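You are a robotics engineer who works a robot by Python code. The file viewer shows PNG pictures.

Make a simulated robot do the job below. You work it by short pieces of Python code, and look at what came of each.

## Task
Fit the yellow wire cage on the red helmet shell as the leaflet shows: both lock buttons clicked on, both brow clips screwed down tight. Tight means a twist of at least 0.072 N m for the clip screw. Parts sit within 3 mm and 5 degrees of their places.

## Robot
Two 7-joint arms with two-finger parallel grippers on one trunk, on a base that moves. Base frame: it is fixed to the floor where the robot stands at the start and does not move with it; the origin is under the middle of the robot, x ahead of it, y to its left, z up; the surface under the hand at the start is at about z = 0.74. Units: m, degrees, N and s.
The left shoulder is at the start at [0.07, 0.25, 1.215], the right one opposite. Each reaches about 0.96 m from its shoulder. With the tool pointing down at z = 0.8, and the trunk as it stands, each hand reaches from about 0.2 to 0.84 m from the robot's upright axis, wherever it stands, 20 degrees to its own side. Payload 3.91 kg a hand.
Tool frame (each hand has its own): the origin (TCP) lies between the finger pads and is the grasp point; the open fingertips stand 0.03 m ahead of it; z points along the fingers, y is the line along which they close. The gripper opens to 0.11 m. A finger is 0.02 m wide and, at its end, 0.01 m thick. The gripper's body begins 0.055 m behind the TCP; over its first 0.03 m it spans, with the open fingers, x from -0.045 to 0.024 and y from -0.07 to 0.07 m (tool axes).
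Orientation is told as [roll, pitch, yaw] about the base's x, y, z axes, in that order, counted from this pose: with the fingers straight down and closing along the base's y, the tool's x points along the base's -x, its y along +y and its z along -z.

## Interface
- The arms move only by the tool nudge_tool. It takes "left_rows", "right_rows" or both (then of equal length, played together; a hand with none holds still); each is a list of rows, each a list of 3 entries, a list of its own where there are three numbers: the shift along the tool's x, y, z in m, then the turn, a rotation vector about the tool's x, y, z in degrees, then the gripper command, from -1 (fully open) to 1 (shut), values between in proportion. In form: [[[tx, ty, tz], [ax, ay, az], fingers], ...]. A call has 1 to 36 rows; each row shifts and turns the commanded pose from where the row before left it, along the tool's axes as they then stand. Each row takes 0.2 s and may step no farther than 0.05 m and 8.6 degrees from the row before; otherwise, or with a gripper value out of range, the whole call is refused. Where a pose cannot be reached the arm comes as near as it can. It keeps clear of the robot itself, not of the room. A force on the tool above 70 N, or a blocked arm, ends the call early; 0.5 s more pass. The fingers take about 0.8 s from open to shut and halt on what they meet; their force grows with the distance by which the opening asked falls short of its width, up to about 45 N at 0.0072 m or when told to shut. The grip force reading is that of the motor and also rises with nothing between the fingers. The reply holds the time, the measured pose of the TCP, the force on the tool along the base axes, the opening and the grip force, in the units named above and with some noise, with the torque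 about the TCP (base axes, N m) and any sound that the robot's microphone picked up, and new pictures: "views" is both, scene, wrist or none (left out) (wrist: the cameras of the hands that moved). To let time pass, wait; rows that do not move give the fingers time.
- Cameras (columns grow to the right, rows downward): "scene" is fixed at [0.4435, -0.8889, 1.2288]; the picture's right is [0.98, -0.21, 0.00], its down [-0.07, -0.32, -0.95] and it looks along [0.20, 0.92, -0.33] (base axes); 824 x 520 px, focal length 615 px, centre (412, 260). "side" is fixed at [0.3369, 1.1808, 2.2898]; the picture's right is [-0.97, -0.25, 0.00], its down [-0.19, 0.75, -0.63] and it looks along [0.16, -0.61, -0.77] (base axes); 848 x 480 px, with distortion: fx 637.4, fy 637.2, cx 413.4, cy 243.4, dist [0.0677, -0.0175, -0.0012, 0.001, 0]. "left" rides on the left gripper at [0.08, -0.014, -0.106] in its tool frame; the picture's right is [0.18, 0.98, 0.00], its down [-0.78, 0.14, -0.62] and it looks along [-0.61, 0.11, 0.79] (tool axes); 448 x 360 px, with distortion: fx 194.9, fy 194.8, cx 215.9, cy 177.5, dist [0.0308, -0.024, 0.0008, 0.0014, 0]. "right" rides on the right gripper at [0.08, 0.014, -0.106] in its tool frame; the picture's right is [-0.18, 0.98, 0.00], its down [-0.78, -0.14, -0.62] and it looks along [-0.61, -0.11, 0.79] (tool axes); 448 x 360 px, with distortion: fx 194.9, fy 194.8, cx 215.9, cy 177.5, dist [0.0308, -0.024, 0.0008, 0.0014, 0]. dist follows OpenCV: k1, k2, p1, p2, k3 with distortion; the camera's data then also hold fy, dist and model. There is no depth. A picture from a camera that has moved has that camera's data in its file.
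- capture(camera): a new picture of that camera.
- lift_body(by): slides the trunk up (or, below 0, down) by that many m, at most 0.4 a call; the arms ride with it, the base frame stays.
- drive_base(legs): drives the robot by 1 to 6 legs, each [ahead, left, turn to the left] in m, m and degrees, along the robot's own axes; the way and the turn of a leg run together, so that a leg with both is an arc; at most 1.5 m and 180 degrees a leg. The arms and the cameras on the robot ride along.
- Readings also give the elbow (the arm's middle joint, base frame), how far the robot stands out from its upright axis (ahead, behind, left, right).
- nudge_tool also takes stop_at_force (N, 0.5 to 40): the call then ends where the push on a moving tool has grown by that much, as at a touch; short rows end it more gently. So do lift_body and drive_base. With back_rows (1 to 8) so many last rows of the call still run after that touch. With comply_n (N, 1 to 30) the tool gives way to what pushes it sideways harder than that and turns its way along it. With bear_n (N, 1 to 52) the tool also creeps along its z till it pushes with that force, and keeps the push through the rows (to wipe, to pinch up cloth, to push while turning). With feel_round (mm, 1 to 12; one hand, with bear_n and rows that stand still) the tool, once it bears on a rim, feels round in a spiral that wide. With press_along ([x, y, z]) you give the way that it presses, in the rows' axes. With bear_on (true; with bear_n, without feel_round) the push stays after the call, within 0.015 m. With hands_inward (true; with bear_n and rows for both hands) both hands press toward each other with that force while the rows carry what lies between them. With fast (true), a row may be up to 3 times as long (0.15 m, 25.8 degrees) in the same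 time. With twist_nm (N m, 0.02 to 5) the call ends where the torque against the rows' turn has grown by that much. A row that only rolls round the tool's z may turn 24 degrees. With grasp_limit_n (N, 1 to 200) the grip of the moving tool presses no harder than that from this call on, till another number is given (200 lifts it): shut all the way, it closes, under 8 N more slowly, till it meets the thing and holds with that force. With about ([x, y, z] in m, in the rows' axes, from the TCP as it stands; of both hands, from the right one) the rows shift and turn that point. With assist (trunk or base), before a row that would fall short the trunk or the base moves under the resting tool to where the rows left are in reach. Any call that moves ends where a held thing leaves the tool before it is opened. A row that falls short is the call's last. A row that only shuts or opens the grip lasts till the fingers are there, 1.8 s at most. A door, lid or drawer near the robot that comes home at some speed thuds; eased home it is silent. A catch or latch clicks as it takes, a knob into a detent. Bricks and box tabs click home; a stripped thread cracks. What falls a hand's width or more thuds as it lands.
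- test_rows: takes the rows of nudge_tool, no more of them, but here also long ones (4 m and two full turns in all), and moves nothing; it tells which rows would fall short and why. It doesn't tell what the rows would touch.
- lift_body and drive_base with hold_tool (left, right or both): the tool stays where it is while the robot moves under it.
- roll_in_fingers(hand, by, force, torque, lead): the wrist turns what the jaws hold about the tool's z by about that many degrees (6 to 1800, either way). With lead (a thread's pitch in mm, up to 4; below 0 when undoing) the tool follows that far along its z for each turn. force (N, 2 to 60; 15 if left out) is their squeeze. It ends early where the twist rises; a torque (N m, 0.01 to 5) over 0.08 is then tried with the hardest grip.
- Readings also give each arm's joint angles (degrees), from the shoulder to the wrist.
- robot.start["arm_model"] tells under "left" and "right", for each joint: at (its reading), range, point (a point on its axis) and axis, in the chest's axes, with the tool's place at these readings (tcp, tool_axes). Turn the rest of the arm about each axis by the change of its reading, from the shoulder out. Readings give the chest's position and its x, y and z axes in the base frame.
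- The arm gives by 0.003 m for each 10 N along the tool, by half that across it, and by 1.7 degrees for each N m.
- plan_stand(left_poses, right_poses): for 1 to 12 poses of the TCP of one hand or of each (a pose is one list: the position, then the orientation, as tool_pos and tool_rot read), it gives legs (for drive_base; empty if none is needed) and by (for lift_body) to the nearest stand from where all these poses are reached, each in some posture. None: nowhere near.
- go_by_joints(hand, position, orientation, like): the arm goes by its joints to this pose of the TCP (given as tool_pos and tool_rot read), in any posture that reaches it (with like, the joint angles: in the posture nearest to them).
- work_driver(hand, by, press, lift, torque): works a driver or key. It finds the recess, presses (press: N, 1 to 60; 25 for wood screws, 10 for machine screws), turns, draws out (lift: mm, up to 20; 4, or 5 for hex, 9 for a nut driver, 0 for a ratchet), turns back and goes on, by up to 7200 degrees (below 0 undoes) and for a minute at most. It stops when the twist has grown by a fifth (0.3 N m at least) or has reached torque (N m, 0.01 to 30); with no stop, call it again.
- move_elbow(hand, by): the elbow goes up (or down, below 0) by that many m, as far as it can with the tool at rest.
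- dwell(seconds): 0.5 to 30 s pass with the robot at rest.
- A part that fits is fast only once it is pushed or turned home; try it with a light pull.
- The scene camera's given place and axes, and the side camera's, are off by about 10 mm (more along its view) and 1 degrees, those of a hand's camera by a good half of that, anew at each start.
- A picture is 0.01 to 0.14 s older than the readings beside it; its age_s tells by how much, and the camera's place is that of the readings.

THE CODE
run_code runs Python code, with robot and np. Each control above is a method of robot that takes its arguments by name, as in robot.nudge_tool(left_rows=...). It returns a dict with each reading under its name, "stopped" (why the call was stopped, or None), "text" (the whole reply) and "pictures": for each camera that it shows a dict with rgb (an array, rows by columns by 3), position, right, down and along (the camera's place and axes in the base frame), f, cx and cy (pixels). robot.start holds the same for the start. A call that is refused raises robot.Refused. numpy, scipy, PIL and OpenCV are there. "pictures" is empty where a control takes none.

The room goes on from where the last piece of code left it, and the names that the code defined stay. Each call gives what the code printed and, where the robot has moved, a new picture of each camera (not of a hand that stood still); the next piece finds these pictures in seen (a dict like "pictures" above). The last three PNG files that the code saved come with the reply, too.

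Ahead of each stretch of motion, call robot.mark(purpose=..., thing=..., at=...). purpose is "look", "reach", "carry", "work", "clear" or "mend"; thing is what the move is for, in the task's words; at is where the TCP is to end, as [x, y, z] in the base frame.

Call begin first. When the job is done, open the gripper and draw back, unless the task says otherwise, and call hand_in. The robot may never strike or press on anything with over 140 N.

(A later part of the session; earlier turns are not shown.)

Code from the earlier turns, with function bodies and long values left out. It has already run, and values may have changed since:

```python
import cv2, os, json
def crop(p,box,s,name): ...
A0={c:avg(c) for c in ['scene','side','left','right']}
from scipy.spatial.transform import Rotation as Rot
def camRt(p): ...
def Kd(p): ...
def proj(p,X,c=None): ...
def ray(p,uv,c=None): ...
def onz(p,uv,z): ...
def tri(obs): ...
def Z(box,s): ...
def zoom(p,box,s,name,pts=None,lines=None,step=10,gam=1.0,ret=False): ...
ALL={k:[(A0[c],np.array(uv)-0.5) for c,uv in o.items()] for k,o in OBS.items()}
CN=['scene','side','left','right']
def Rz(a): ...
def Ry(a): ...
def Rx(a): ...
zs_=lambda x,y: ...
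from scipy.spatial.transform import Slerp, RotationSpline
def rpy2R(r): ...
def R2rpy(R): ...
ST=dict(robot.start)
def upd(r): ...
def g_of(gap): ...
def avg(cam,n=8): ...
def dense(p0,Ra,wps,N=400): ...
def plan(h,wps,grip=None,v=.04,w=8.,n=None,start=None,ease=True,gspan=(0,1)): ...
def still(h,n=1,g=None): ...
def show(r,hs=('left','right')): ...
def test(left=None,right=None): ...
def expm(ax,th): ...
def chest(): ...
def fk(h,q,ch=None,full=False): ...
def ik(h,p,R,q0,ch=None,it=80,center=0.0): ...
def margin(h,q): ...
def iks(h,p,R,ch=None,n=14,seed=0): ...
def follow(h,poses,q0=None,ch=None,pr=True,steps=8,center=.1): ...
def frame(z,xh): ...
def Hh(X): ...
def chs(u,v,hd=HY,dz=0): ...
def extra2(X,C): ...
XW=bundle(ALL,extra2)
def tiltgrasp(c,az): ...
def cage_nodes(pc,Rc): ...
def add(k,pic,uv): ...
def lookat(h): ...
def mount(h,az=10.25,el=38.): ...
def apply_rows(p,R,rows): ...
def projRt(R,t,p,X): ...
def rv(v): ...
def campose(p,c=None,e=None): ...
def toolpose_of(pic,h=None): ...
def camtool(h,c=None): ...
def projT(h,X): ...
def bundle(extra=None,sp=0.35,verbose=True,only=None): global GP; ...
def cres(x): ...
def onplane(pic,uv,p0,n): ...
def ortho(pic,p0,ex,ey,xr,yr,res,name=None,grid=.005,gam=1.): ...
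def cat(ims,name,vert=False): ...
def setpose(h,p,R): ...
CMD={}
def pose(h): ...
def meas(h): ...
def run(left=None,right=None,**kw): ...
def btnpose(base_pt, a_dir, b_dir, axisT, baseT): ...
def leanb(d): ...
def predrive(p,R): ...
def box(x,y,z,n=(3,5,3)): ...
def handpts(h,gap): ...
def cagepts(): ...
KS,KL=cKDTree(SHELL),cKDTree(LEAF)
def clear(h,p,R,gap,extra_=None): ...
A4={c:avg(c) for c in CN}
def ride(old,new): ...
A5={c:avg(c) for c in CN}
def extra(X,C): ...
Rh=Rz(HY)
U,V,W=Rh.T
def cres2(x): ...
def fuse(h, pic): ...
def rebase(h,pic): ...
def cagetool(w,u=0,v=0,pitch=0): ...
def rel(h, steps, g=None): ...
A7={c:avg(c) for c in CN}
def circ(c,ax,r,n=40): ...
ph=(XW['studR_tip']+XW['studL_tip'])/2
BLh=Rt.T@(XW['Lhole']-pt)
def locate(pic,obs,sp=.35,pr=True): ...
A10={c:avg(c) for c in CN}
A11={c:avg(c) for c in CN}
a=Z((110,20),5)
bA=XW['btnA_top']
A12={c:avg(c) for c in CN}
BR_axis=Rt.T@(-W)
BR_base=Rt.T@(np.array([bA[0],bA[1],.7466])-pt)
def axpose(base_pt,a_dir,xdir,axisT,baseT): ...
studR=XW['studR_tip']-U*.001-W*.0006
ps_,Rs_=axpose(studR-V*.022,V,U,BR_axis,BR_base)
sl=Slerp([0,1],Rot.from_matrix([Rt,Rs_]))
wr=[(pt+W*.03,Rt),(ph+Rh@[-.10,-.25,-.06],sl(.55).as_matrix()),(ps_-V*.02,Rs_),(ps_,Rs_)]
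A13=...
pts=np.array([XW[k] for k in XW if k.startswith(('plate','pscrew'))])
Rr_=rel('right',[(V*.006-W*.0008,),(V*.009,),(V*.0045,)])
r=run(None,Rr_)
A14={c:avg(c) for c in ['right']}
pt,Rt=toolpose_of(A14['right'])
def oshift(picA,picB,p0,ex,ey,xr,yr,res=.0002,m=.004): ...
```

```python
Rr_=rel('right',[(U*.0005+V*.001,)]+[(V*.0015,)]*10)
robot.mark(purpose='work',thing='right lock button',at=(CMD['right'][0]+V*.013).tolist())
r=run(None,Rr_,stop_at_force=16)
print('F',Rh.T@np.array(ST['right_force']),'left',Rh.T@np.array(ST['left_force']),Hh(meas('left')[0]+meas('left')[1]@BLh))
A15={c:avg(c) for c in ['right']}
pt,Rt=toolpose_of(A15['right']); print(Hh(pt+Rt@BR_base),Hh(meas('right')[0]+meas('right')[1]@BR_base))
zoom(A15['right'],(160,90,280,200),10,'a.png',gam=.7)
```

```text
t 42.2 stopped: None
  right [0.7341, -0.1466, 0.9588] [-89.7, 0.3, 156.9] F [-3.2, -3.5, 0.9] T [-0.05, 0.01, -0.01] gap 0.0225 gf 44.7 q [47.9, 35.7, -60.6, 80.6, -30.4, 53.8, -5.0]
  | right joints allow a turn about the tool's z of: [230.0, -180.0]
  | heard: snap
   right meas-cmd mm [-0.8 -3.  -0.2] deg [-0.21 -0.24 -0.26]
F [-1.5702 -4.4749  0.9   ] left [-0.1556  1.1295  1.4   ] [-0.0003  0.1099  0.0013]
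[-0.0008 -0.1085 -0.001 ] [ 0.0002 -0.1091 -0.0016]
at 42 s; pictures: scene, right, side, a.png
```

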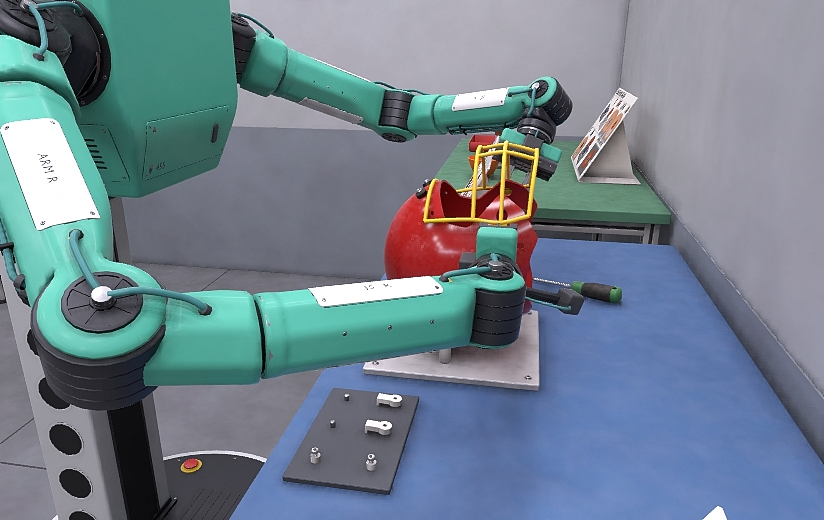

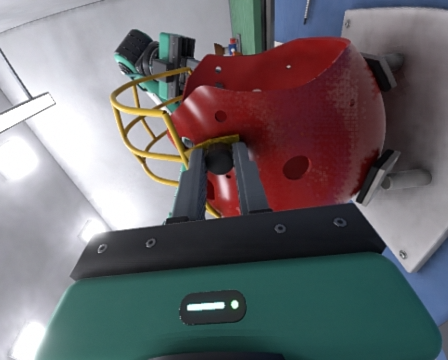

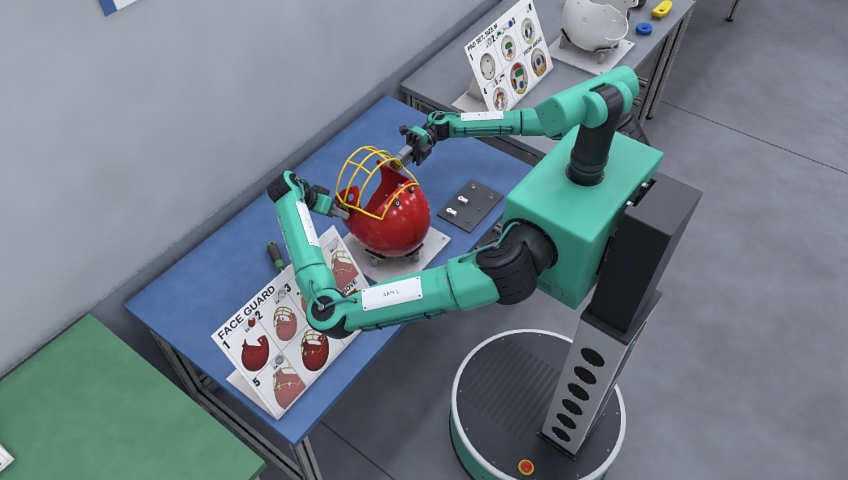

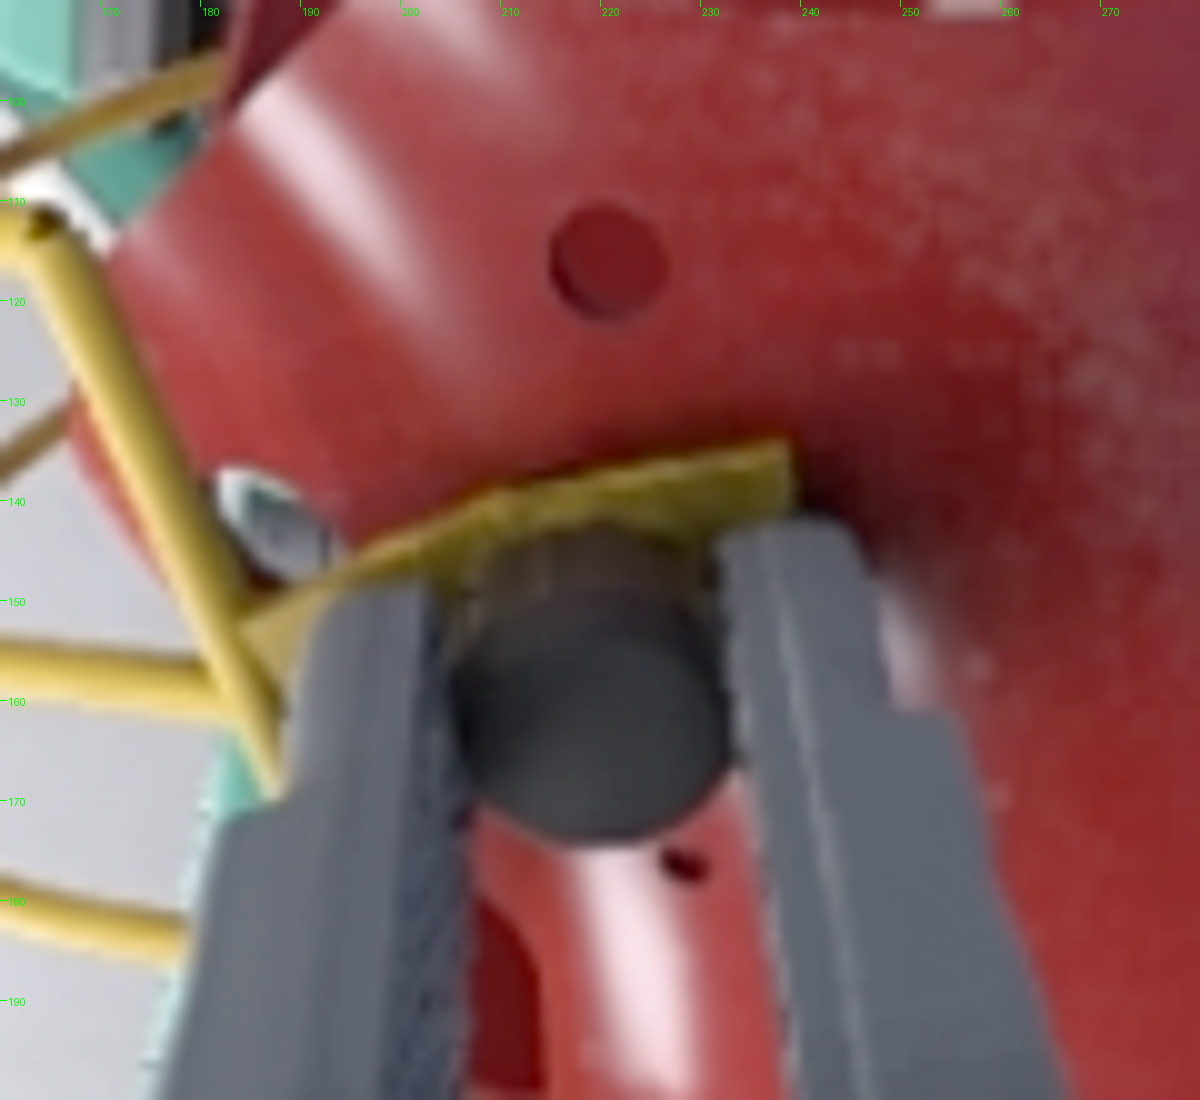

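```python
Rr_=rel('right',[(-V*.0025,),(-V*.0025,),(-V*.002,)])+still('right',3)
L=rel('left',[(V*0,),(V*.001,),(V*.0015,)])+still('left',3)
robot.mark(purpose='work',thing='lock buttons (light pull)',at=(CMD['right'][0]-V*.007).tolist())
r=run(L,Rr_)
print('F right',Rh.T@np.array(ST['right_force']),'left',Rh.T@np.array(ST['left_force']))
A16={c:avg(c) for c in ['right','left']}
cat([zoom(A_['right'],(180,100,260,190),8,None,gam=.7) for A_ in (A15,A16)],'a.png')
cat([zoom(A_['left'],(170,120,260,200),7,None,gam=.8) for A_ in (A10,A16)],'b.png')
```

```text
t 43.5 stopped: None
  left [0.8474, 0.1079, 0.9765] [-24.2, -32.2, -99.7] F [-2.6, -1.8, 1.2] T [-0.09, 0.06, -0.03] gap 0.0241 gf 45.2 q [61.0, 39.3, -55.5, 79.3, -75.5, 94.0, 133.1]
  right [0.7323, -0.1494, 0.9593] [-90.0, 0.4, 157.0] F [0.9, -0.6, 1.1] T [0.06, -0.01, -0.03] gap 0.0225 gf 45.6 q [47.6, 36.1, -60.3, 80.6, -30.1, 54.3, -5.3]
  | left joints allow a turn about the tool's z of: [300.0, -40.0]
  | right joints allow a turn about the tool's z of: [230.0, -180.0]
  | heard: pop
   left meas-cmd mm [-1.5 -3.1  1.2] deg [-0.21  0.12 -0.23]
   right meas-cmd mm [0.2 0.6 0.3] deg [ 0.03 -0.45 -0.16]
F right [ 1.0632 -0.1988  1.1   ] left [-1.6853 -2.6758  1.2   ]
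at 44 s; pictures: scene, right, side, a.png, b.png
```

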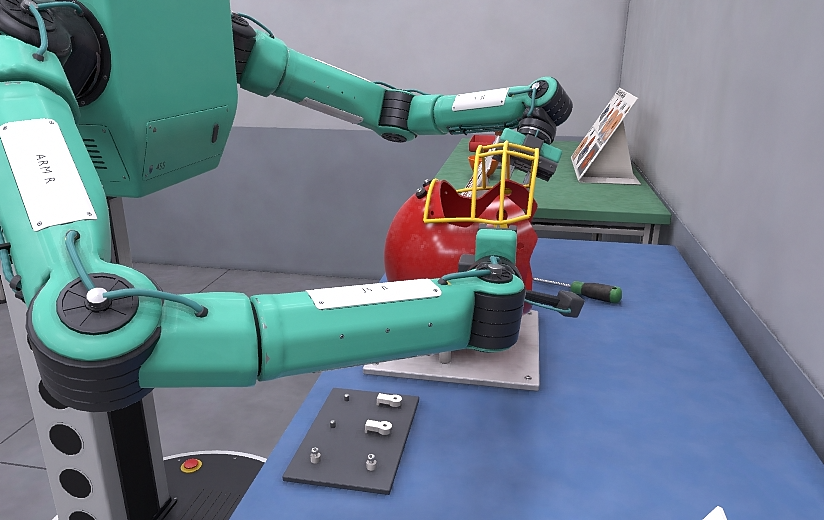

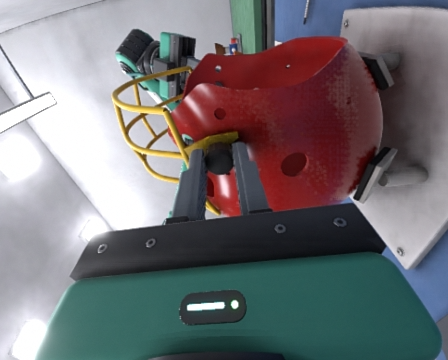

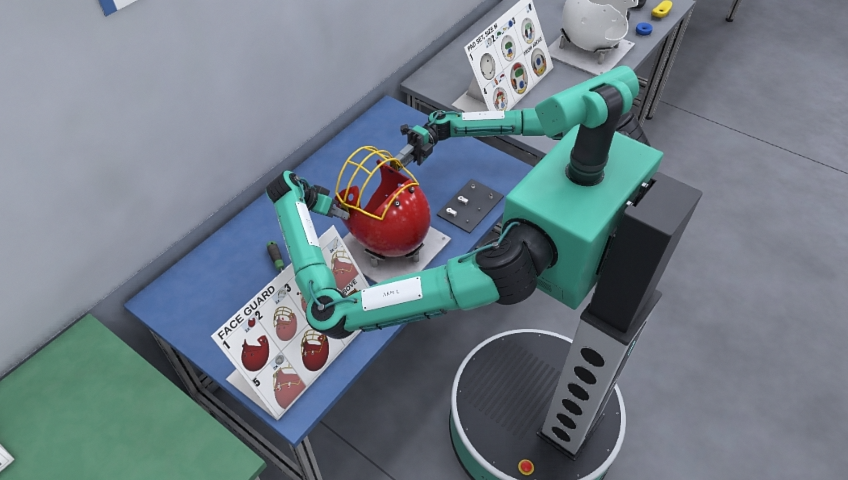

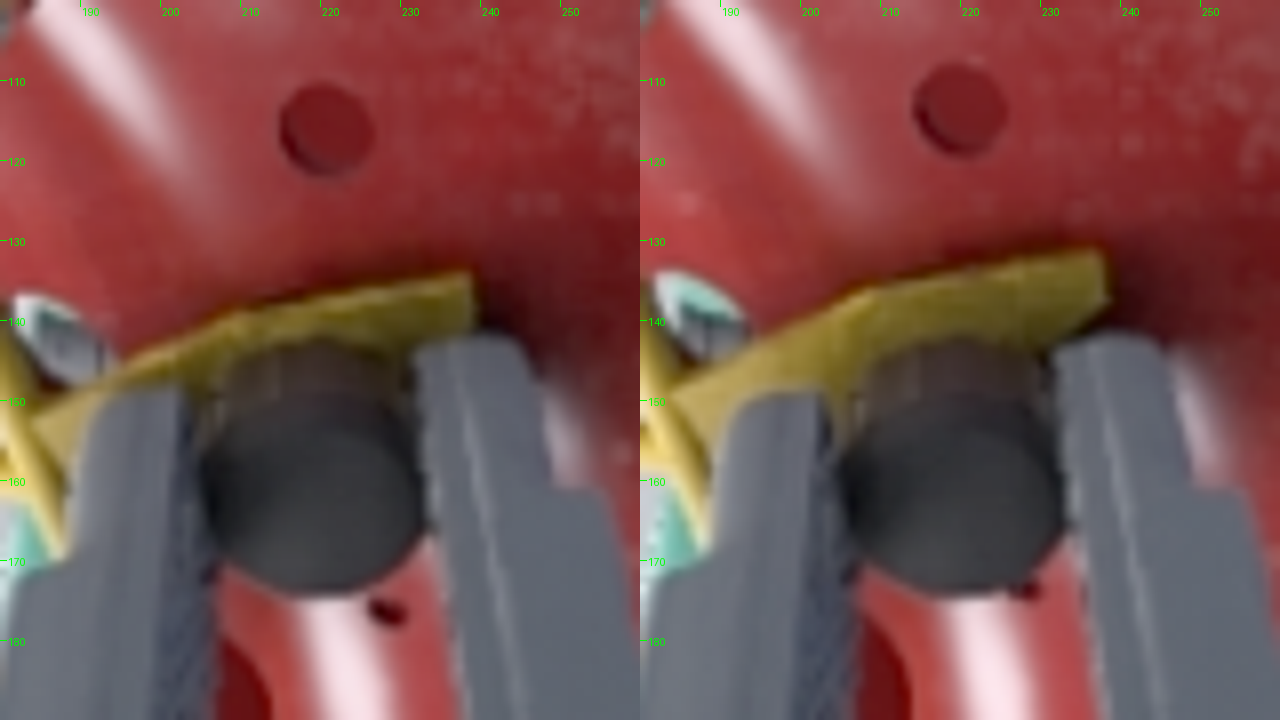

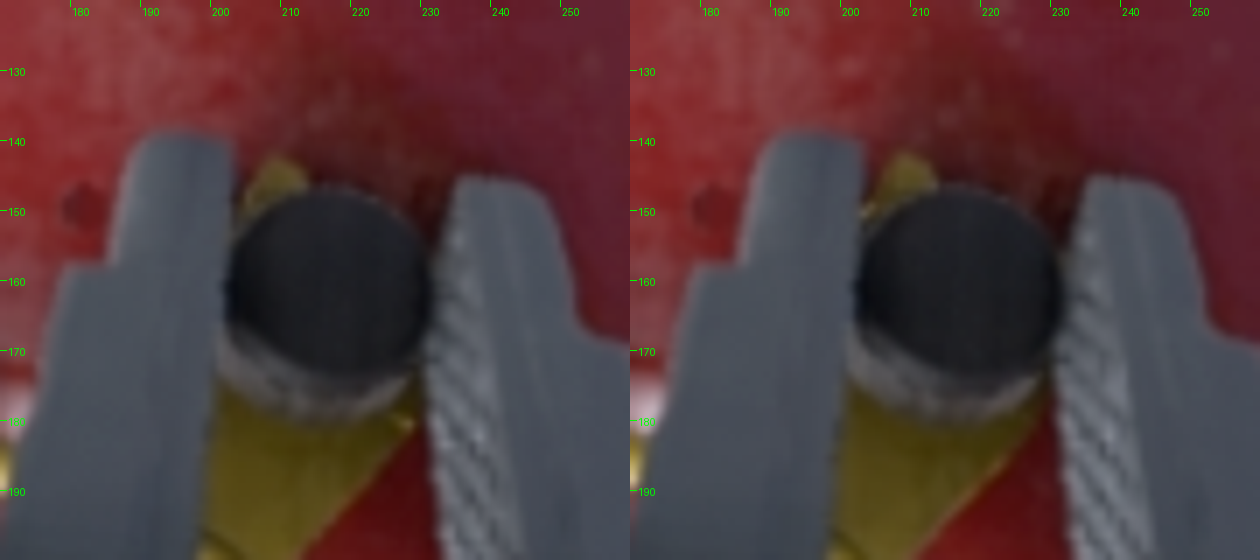

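```python
robot.mark(purpose='mend',thing='right lock button',at=(CMD['right'][0]-V*.009).tolist())
r=run(rel('left',[(-V*.0015,),(-V*.0015,),(-V*.0005,)]),rel('right',[(-V*.003,),(-V*.004,),(-V*.002,)]))
print(Hh(meas('right')[0]+meas('right')[1]@BR_base))
Rr_=rel('right',[(V*.002,)]*5+[(V*.0012,)]*12)
L=rel('left',[(V*0,)]*6+[(-V*.0012,)]*11)
robot.mark(purpose='work',thing='lock buttons',at=(CMD['right'][0]+V*.012).tolist())
r=run(L,Rr_,stop_at_force=22)
print('F right',Rh.T@np.array(ST['right_force']),'left',Rh.T@np.array(ST['left_force']))
print(Hh(meas('right')[0]+meas('right')[1]@BR_base),Hh(meas('left')[0]+meas('left')[1]@BLh))
A17={c:avg(c) for c in ['right','left']}
cat([zoom(A_['right'],(180,100,260,190),8,None,gam=.7) for A_ in (A15,A17)],'a.png')
cat([zoom(A_['left'],(170,120,260,200),7,None,gam=.8) for A_ in (A10,A17)],'b.png')
```

```text
t 44.4 stopped: None
  left [0.8474, 0.1078, 0.9766] [-24.0, -32.2, -99.6] F [-1.2, 1.4, 3.2] T [-0.08, 0.08, -0.12] gap 0.0241 gf 45.5 q [61.0, 39.2, -55.5, 79.3, -75.6, 94.0, 133.3]
  right [0.7302, -0.1577, 0.9595] [-89.9, 0.4, 157.0] F [-0.7, -0.9, -0.4] T [-0.02, 0.0, -0.01] gap 0.0225 gf 45.4 q [47.6, 36.7, -60.0, 80.3, -29.8, 55.2, -5.4]
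  | left joints allow a turn about the tool's z of: [300.0, -40.0]
  | right joints allow a turn about the tool's z of: [230.0, -180.0]
   left meas-cmd mm [-0.1  0.   1.3] deg [-0.24 -0.05 -0.02]
   right meas-cmd mm [1.6 0.6 0.5] deg [-0.07 -0.41 -0.16]
[ 0.0009 -0.1208 -0.0008]
t 48.0 stopped: stopped in row 16 (left hand): the force on the tool changed by as much as was asked; the commanded pose now lies on the row's line, as far along as the tool got
  left [0.8482, 0.1058, 0.9753] [-24.2, -31.7, -99.6] F [1.5, 1.8, 1.8] T [0.05, 0.01, -0.04] gap 0.0241 gf 45.3 q [61.4, 39.0, -55.8, 79.2, -75.8, 94.1, 133.7]
  right [0.7329, -0.1476, 0.9589] [-89.8, 0.3, 157.0] F [-0.4, 0.5, 0.4] T [0.01, -0.03, 0.06] gap 0.0225 gf 44.8 q [47.6, 35.8, -60.3, 80.6, -30.4, 54.2, -5.1]
  | left joints allow a turn about the tool's z of: [300.0, -40.0]
  | right joints allow a turn about the tool's z of: [230.0, -180.0]
  | heard: snap
  | stopped in row 16 (left hand): the force on the tool changed by as much as was asked; the commanded pose now lies on the row's line, as far along as the tool got
   left meas-cmd mm [ 5.9 10.1  0. ] deg [ 0.28  0.04 -0.13]
   (cmd reset)
   right meas-cmd mm [ -5.3 -11.7  -0.1] deg [-0.12 -0.28 -0.16]
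   (cmd reset)
F right [-0.5641  0.303   0.4   ] left [0.6735 2.2442 1.8   ]
[-0.0006 -0.1105 -0.0015] [ 0.0013  0.1083 -0.0001]
at 48 s; pictures: scene, right, side, a.png, b.png
```

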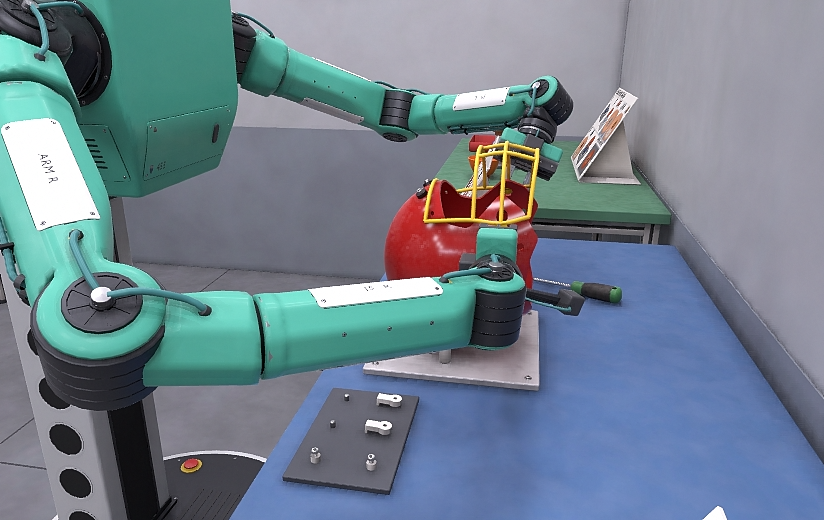

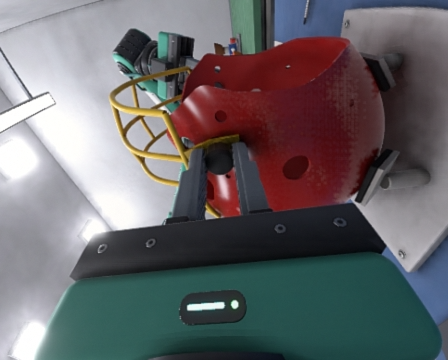

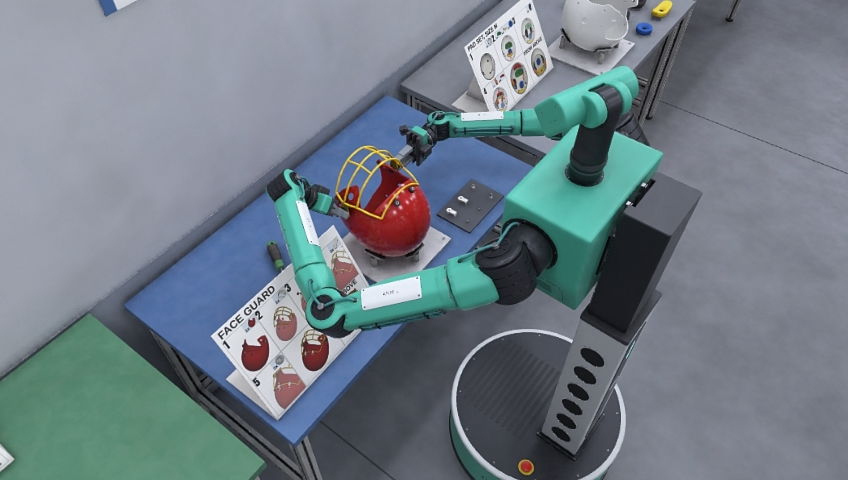

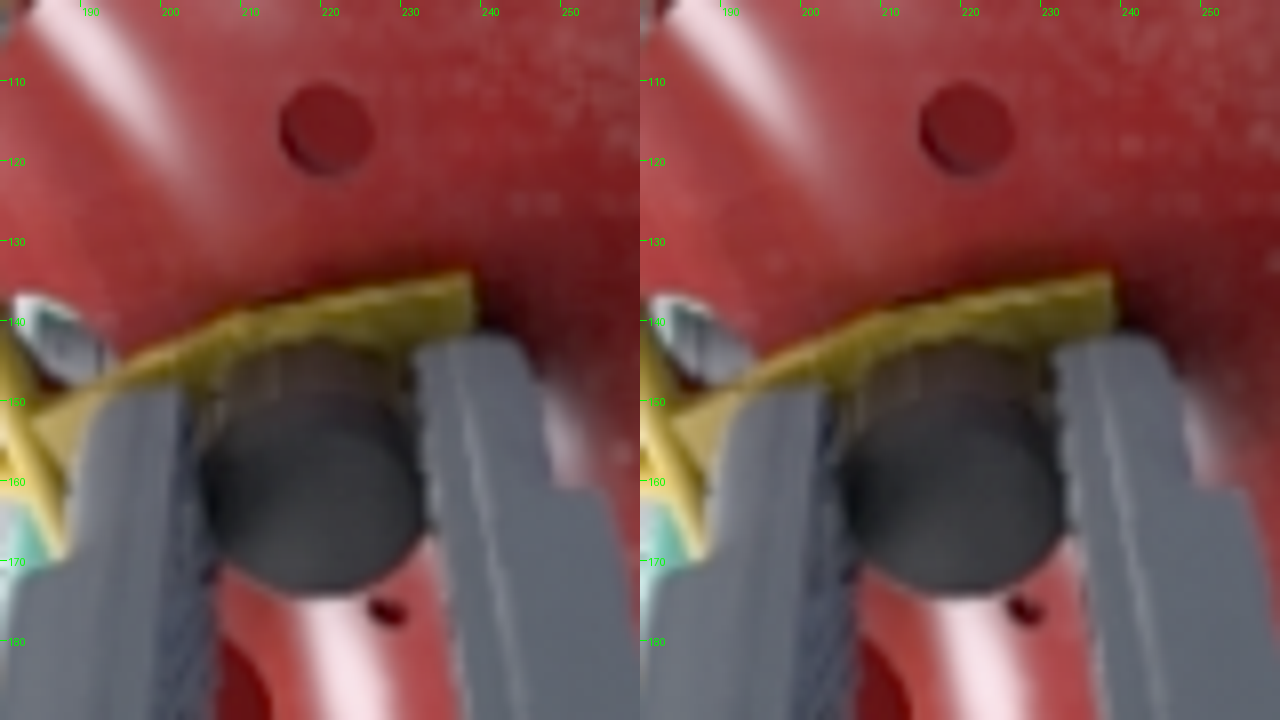

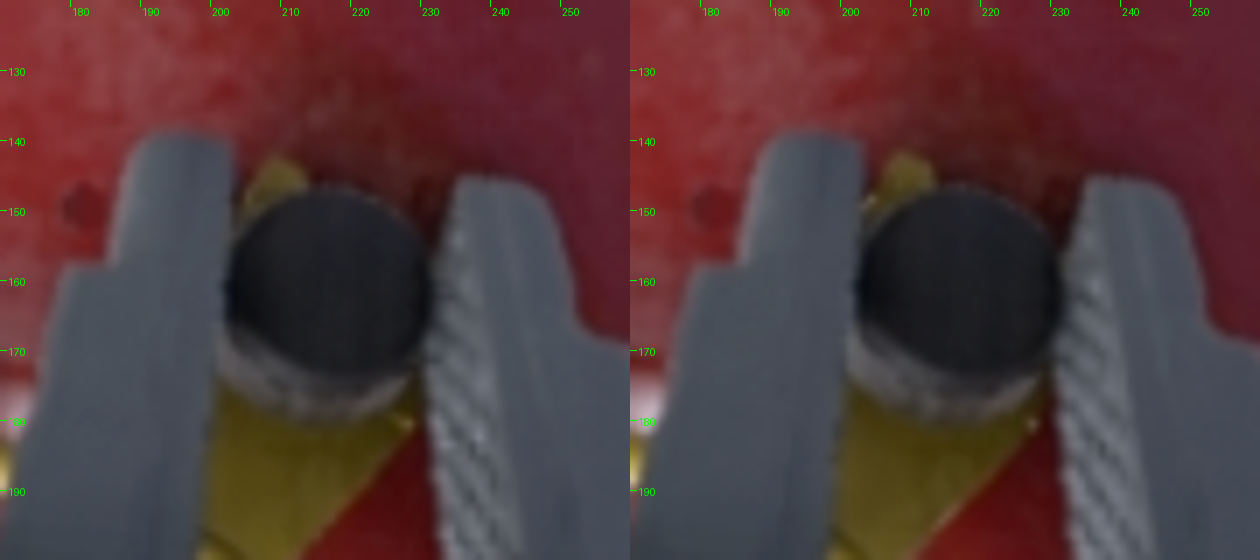

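```python
Rr_=rel('right',[(-V*.0015,),(-V*.0015,),(-V*.001,)])+still('right',3)
L=rel('left',[(V*.002,),(V*.002,),(V*.0015,)])+still('left',3)
robot.mark(purpose='work',thing='lock buttons (light pull)',at=(CMD['right'][0]-V*.004).tolist())
r=run(L,Rr_)
print('F right',Rh.T@np.array(ST['right_force']),'left',Rh.T@np.array(ST['left_force']))
A18={c:avg(c) for c in ['right','left']}
cat([zoom(A_['right'],(180,100,260,190),8,None,gam=.7) for A_ in (A17,A18)],'a.png')
cat([zoom(A_['left'],(170,120,260,200),7,None,gam=.8) for A_ in (A17,A18)],'b.png')
```

```text
t 49.5 stopped: None
  left [0.8494, 0.1069, 0.9747] [-24.3, -31.9, -99.5] F [-0.3, -4.5, 1.7] T [-0.11, 0.05, 0.04] gap 0.0241 gf 44.8 q [61.1, 39.4, -55.6, 79.3, -75.5, 93.9, 133.3]
  right [0.7324, -0.1518, 0.9589] [-89.9, 0.2, 156.8] F [1.0, -0.8, 0.4] T [0.01, 0.0, -0.03] gap 0.0225 gf 44.9 q [47.5, 36.2, -60.1, 80.6, -30.2, 54.4, -5.2]
  | left joints allow a turn about the tool's z of: [300.0, -40.0]
  | right joints allow a turn about the tool's z of: [230.0, -180.0]
  | heard: pop
   left meas-cmd mm [-1.  -4.  -0.6] deg [-0.18  0.12  0.05]
   right meas-cmd mm [ 1.1 -0.5  0. ] deg [ 0.13  0.05 -0.2 ]
F right [ 1.2337 -0.3435  0.4   ] left [ 1.4897 -4.2569  1.7   ]
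at 49 s; pictures: scene, right, side, a.png, b.png
```

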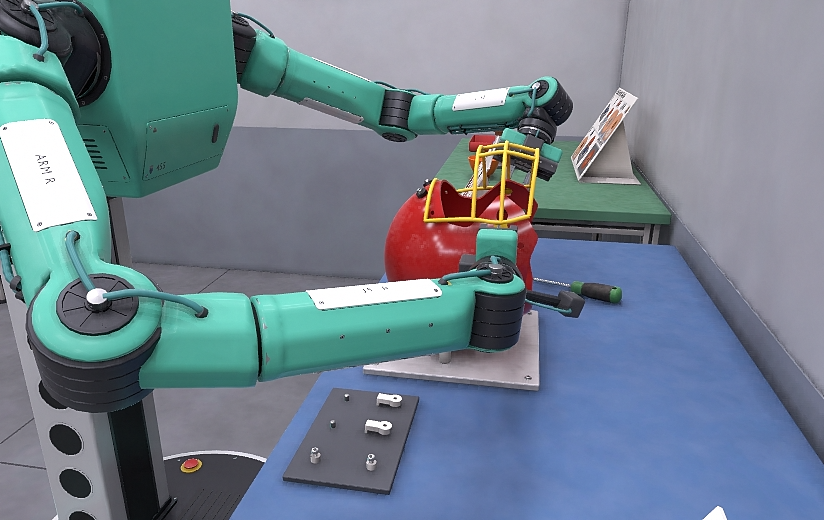

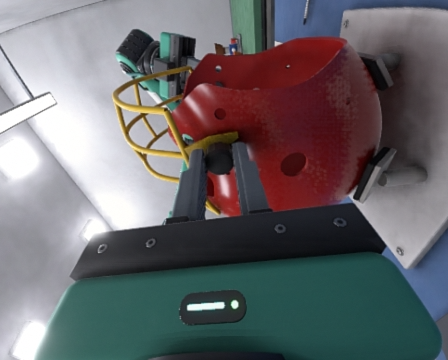

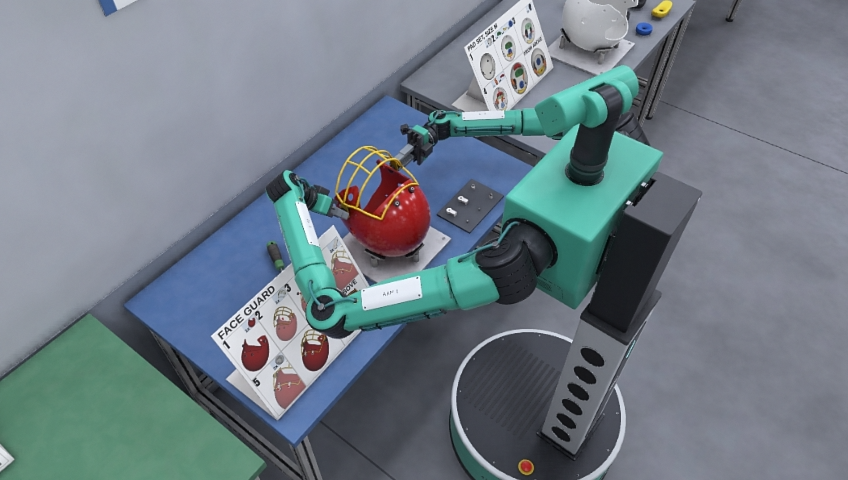

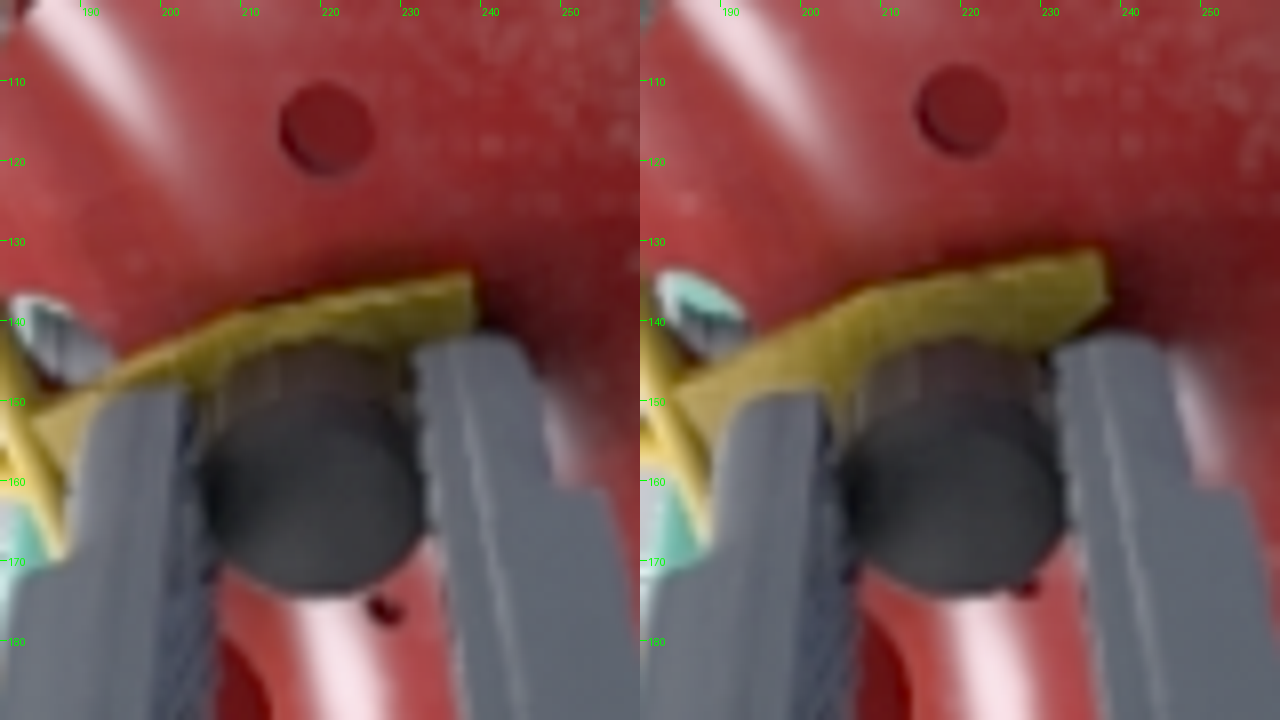

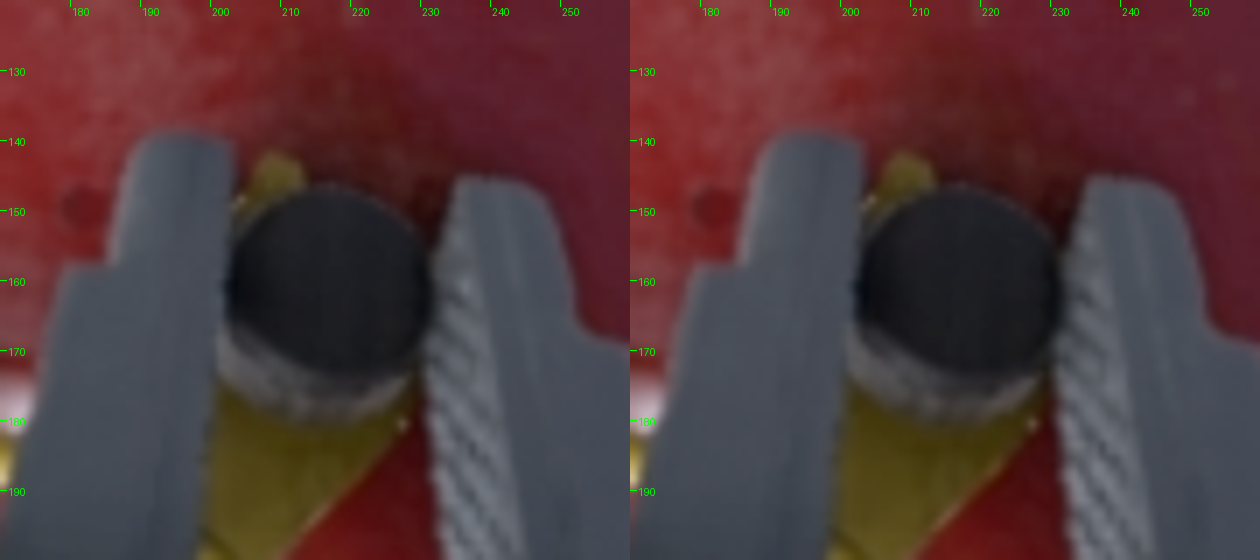

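```python
robot.mark(purpose='mend',thing='right lock button',at=(CMD['right'][0]-V*.009).tolist())
r=run(rel('left',[(-V*.0015,),(-V*.0015,),(-V*.0005,)]),rel('right',[(-V*.003,),(-V*.004,),(-V*.002,)]))
print(Hh(meas('right')[0]+meas('right')[1]@BR_base),Hh(CMD['right'][0]+CMD['right'][1]@BR_base),Hh(CMD['left'][0]+CMD['left'][1]@BLh))
Rr_=rel('right',[(V*.0026,)]*5+[(V*.002,)]*7)+still('right',3)
L=rel('left',[(V*0,)]*5+[(-V*.002,)]*7)+still('left',3)
robot.mark(purpose='work',thing='right lock button',at=(CMD['right'][0]+V*.013).tolist())
r=run(L,Rr_,stop_at_force=38)
print('F right',Rh.T@np.array(ST['right_force']),'left',Rh.T@np.array(ST['left_force']))
print(Hh(meas('right')[0]+meas('right')[1]@BR_base),Hh(meas('left')[0]+meas('left')[1]@BLh))
A19={c:avg(c) for c in ['right','left']}
cat([zoom(A_['right'],(180,100,260,190),8,None,gam=.7) for A_ in (A17,A19)],'a.png')
```

```text
t 50.3 stopped: None
  left [0.8476, 0.1072, 0.9747] [-24.3, -31.9, -99.5] F [-1.1, -0.9, 2.0] T [-0.07, 0.09, -0.01] gap 0.0241 gf 44.8 q [61.2, 39.3, -55.7, 79.3, -75.6, 94.0, 133.4]
  right [0.7285, -0.1605, 0.9609] [-89.8, 0.2, 156.8] F [-0.4, -1.2, -0.2] T [0.0, 0.02, 0.03] gap 0.0225 gf 44.6 q [47.4, 36.9, -59.8, 80.5, -29.9, 55.2, -5.3]
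  | left joints allow a turn about the tool's z of: [300.0, -40.0]
  | right joints allow a turn about the tool's z of: [230.0, -180.0]
   left meas-cmd mm [-1.4 -0.4 -0.6] deg [-0.18  0.12  0.05]
   right meas-cmd mm [ 0.7 -0.9  2. ] deg [ 0.04  0.09 -0.2 ]
[ 0.0005 -0.1241  0.0005] [-0.0006 -0.1235 -0.0015] [ 0.0013  0.1103 -0.0001]
t 53.4 stopped: None
  left [0.8487, 0.1056, 0.9762] [-24.3, -30.6, -99.6] F [10.9, 28.8, 1.0] T [0.3, -0.06, -0.24] gap 0.0241 gf 44.6 q [61.8, 38.8, -56.3, 79.0, -76.3, 94.7, 134.2]
  right [0.7339, -0.1481, 0.9584] [-89.8, 0.3, 156.7] F [-14.5, -27.4, 2.4] T [0.1, -0.02, 0.19] gap 0.0225 gf 45.2 q [47.6, 35.6, -60.1, 80.3, -30.6, 54.0, -4.9]
  | left joints allow a turn about the tool's z of: [300.0, -40.0]
  | right joints allow a turn about the tool's z of: [230.0, -180.0]
  | heard: snap
   left meas-cmd mm [ 5.2 10.8  0.9] deg [ 1.1  -0.1  -0.05]
   right meas-cmd mm [ -4.5 -13.4  -0.5] deg [ 0.  -0.  -0.3]
F right [ -2.5868 -30.892    2.4   ] left [-1.2738 30.7673  1.    ]
[ 0.0007 -0.1105 -0.002 ] [0.0018 0.1086 0.0004]
at 53 s; pictures: scene, right, side, a.png
```

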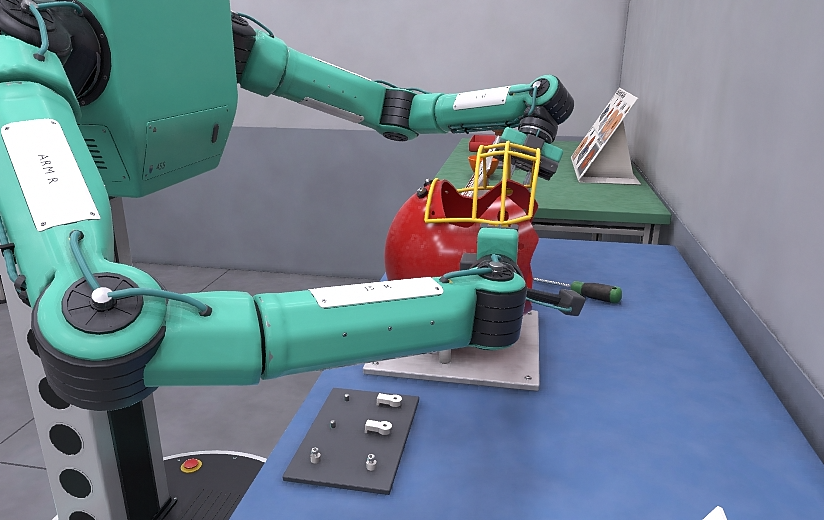

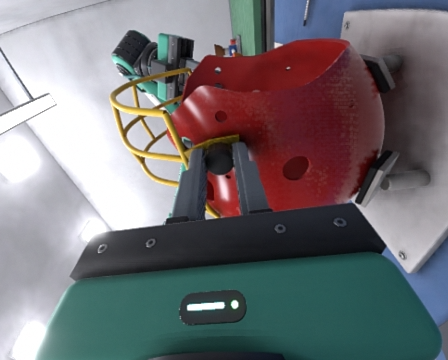

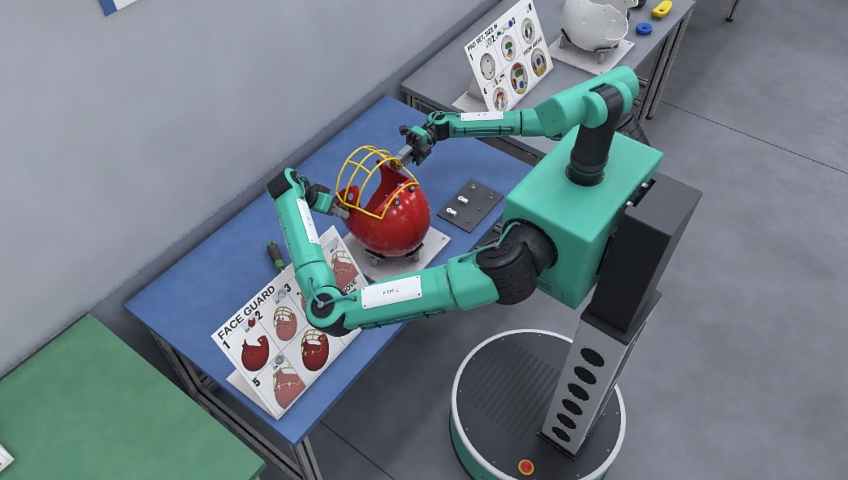

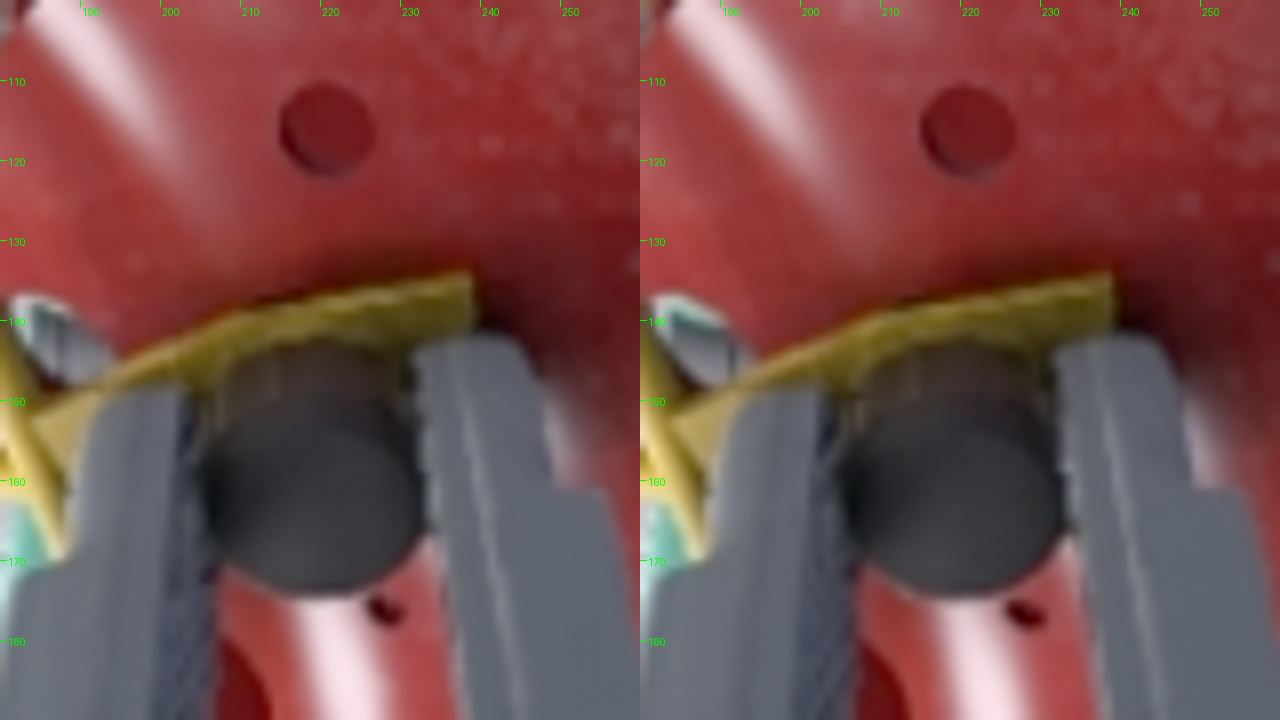

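```python
robot.mark(purpose='work',thing='right lock button (light pull)',at=(CMD['right'][0]-V*.0155).tolist())
r=run(rel('left',[(V*.004,),(V*.004,),(V*.003,),(V*.002,)])+still('left',2),rel('right',[(-V*.0045,),(-V*.0045,),(-V*.003,),(-V*.002,)])+still('right',2))
print('F right',Rh.T@np.array(ST['right_force']),'left',Rh.T@np.array(ST['left_force']))
for i in range(4):
    Fv=V@np.array(ST['right_force'])
    if Fv>2.8 or 'pop' in r['text']: break
    r=run(None,rel('right',[(-V*float(np.clip((3.3-Fv)/2.3,.5,1.)*.001),)])+still('right',2))
    print('F right',Rh.T@np.array(ST['right_force']),'left',Rh.T@np.array(ST['left_force']))
A20={c:avg(c) for c in ['right','left']}
cat([zoom(A_['right'],(180,100,260,190),8,None,gam=.7) for A_ in (A19,A20)],'a.png')
```

```text
t 54.7 stopped: None
  left [0.8482, 0.1069, 0.9756] [-24.2, -31.5, -99.7] F [-0.9, 2.1, 1.2] T [0.18, -0.06, 0.0] gap 0.0241 gf 45.1 q [61.5, 39.1, -56.0, 79.2, -75.8, 94.2, 133.7]
  right [0.734, -0.1468, 0.9599] [-89.9, 0.2, 156.8] F [-0.2, 1.6, -0.1] T [-0.1, -0.02, -0.04] gap 0.0225 gf 45.4 q [47.6, 35.7, -60.1, 80.7, -30.7, 54.0, -4.9]
  | left joints allow a turn about the tool's z of: [300.0, -40.0]
  | right joints allow a turn about the tool's z of: [230.0, -180.0]
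   left meas-cmd mm [-0.4  0.2  0.3] deg [ 0.2  -0.03 -0.1 ]
   right meas-cmd mm [1.1 0.8 1. ] deg [ 0.13  0.05 -0.2 ]
F right [-0.8117  1.3932 -0.1   ] left [-1.6518  1.5785  1.2   ]
t 55.4 stopped: None
  right [0.734, -0.147, 0.9598] [-89.9, 0.2, 156.8] F [1.7, 3.6, -0.7] T [-0.06, 0.04, -0.03] gap 0.0225 gf 45.2 q [47.6, 35.7, -60.1, 80.6, -30.7, 54.0, -4.9]
  | right joints allow a turn about the tool's z of: [230.0, -180.0]
   right meas-cmd mm [1.4 1.4 0.9] deg [ 0.13  0.05 -0.2 ]
F right [ 0.1512  3.9783 -0.7   ] left [-1.4421  1.3418  2.6   ]
at 55 s; pictures: scene, side, a.png
```

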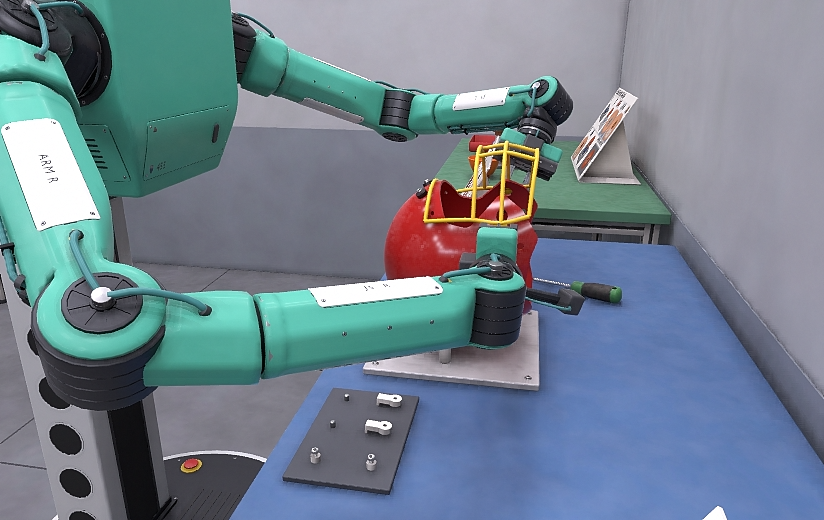

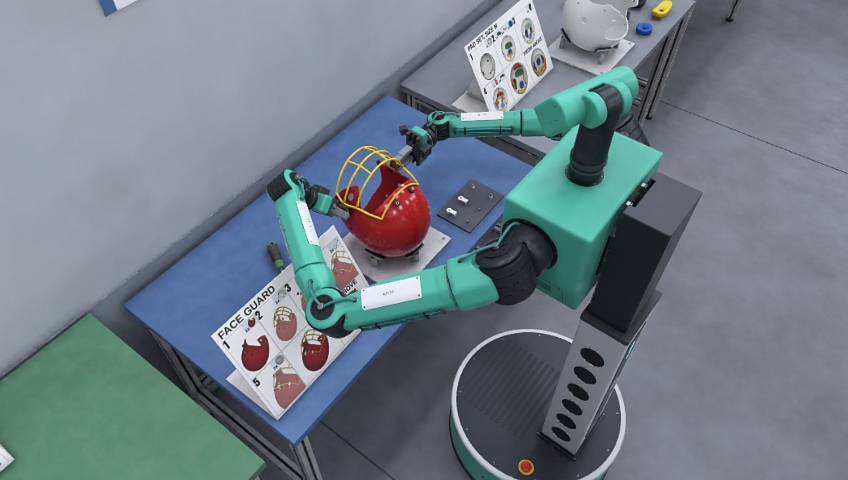

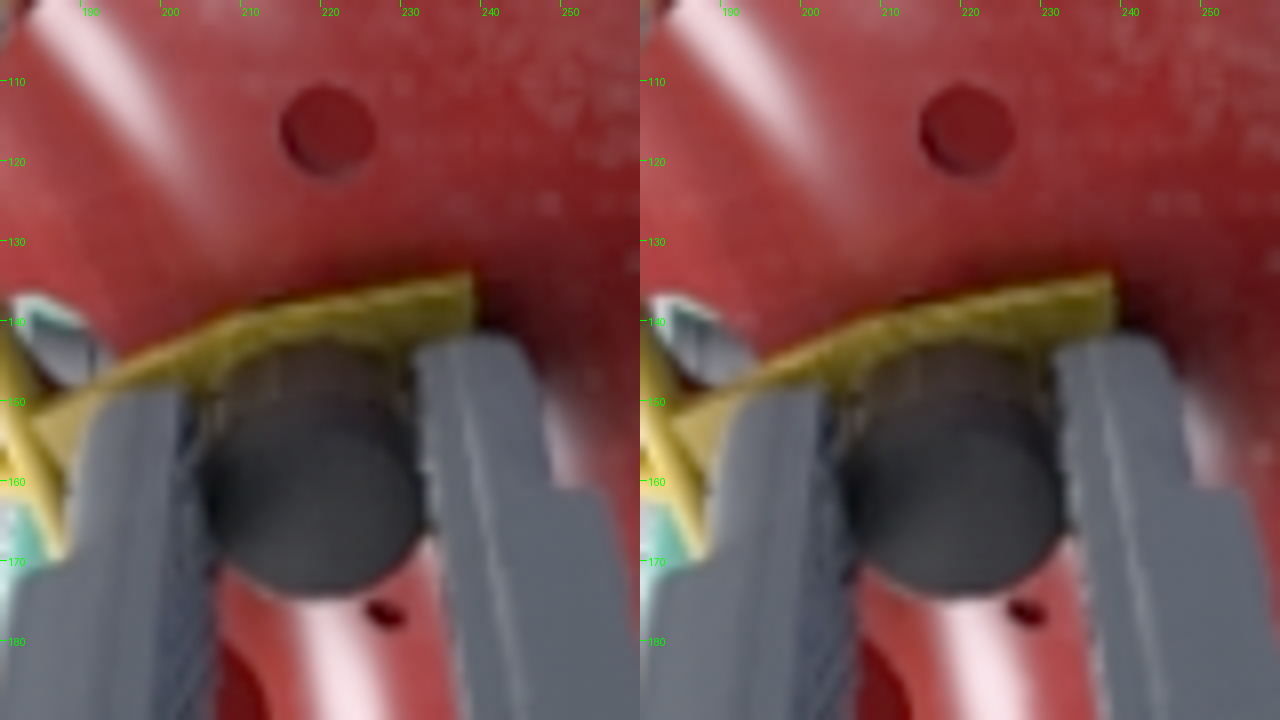

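```python
cat([zoom(A7['right'],(40,0,80,85),12,None),zoom(A5['right'],(60,0,100,85),12,None),zoom(A13['right'],(285,0,320,35),12,None)],'a.png')
cat([zoom(A4['right'],(188,25,220,57),18,None,gam=.6),zoom(A0['left'],(170,155,200,187),18,None,gam=.6)],'b.png')
cat([ortho(A0['scene'],XW['postR'],U,W,(-.02,.025),(-.022,.014),.00006,gam=.6),ortho(A0['scene'],XW['postL'],U,W,(-.02,.025),(-.022,.014),.00006,gam=.6)],'c.png')
```

```text
at 55 s; pictures: a.png, b.png, c.png
```

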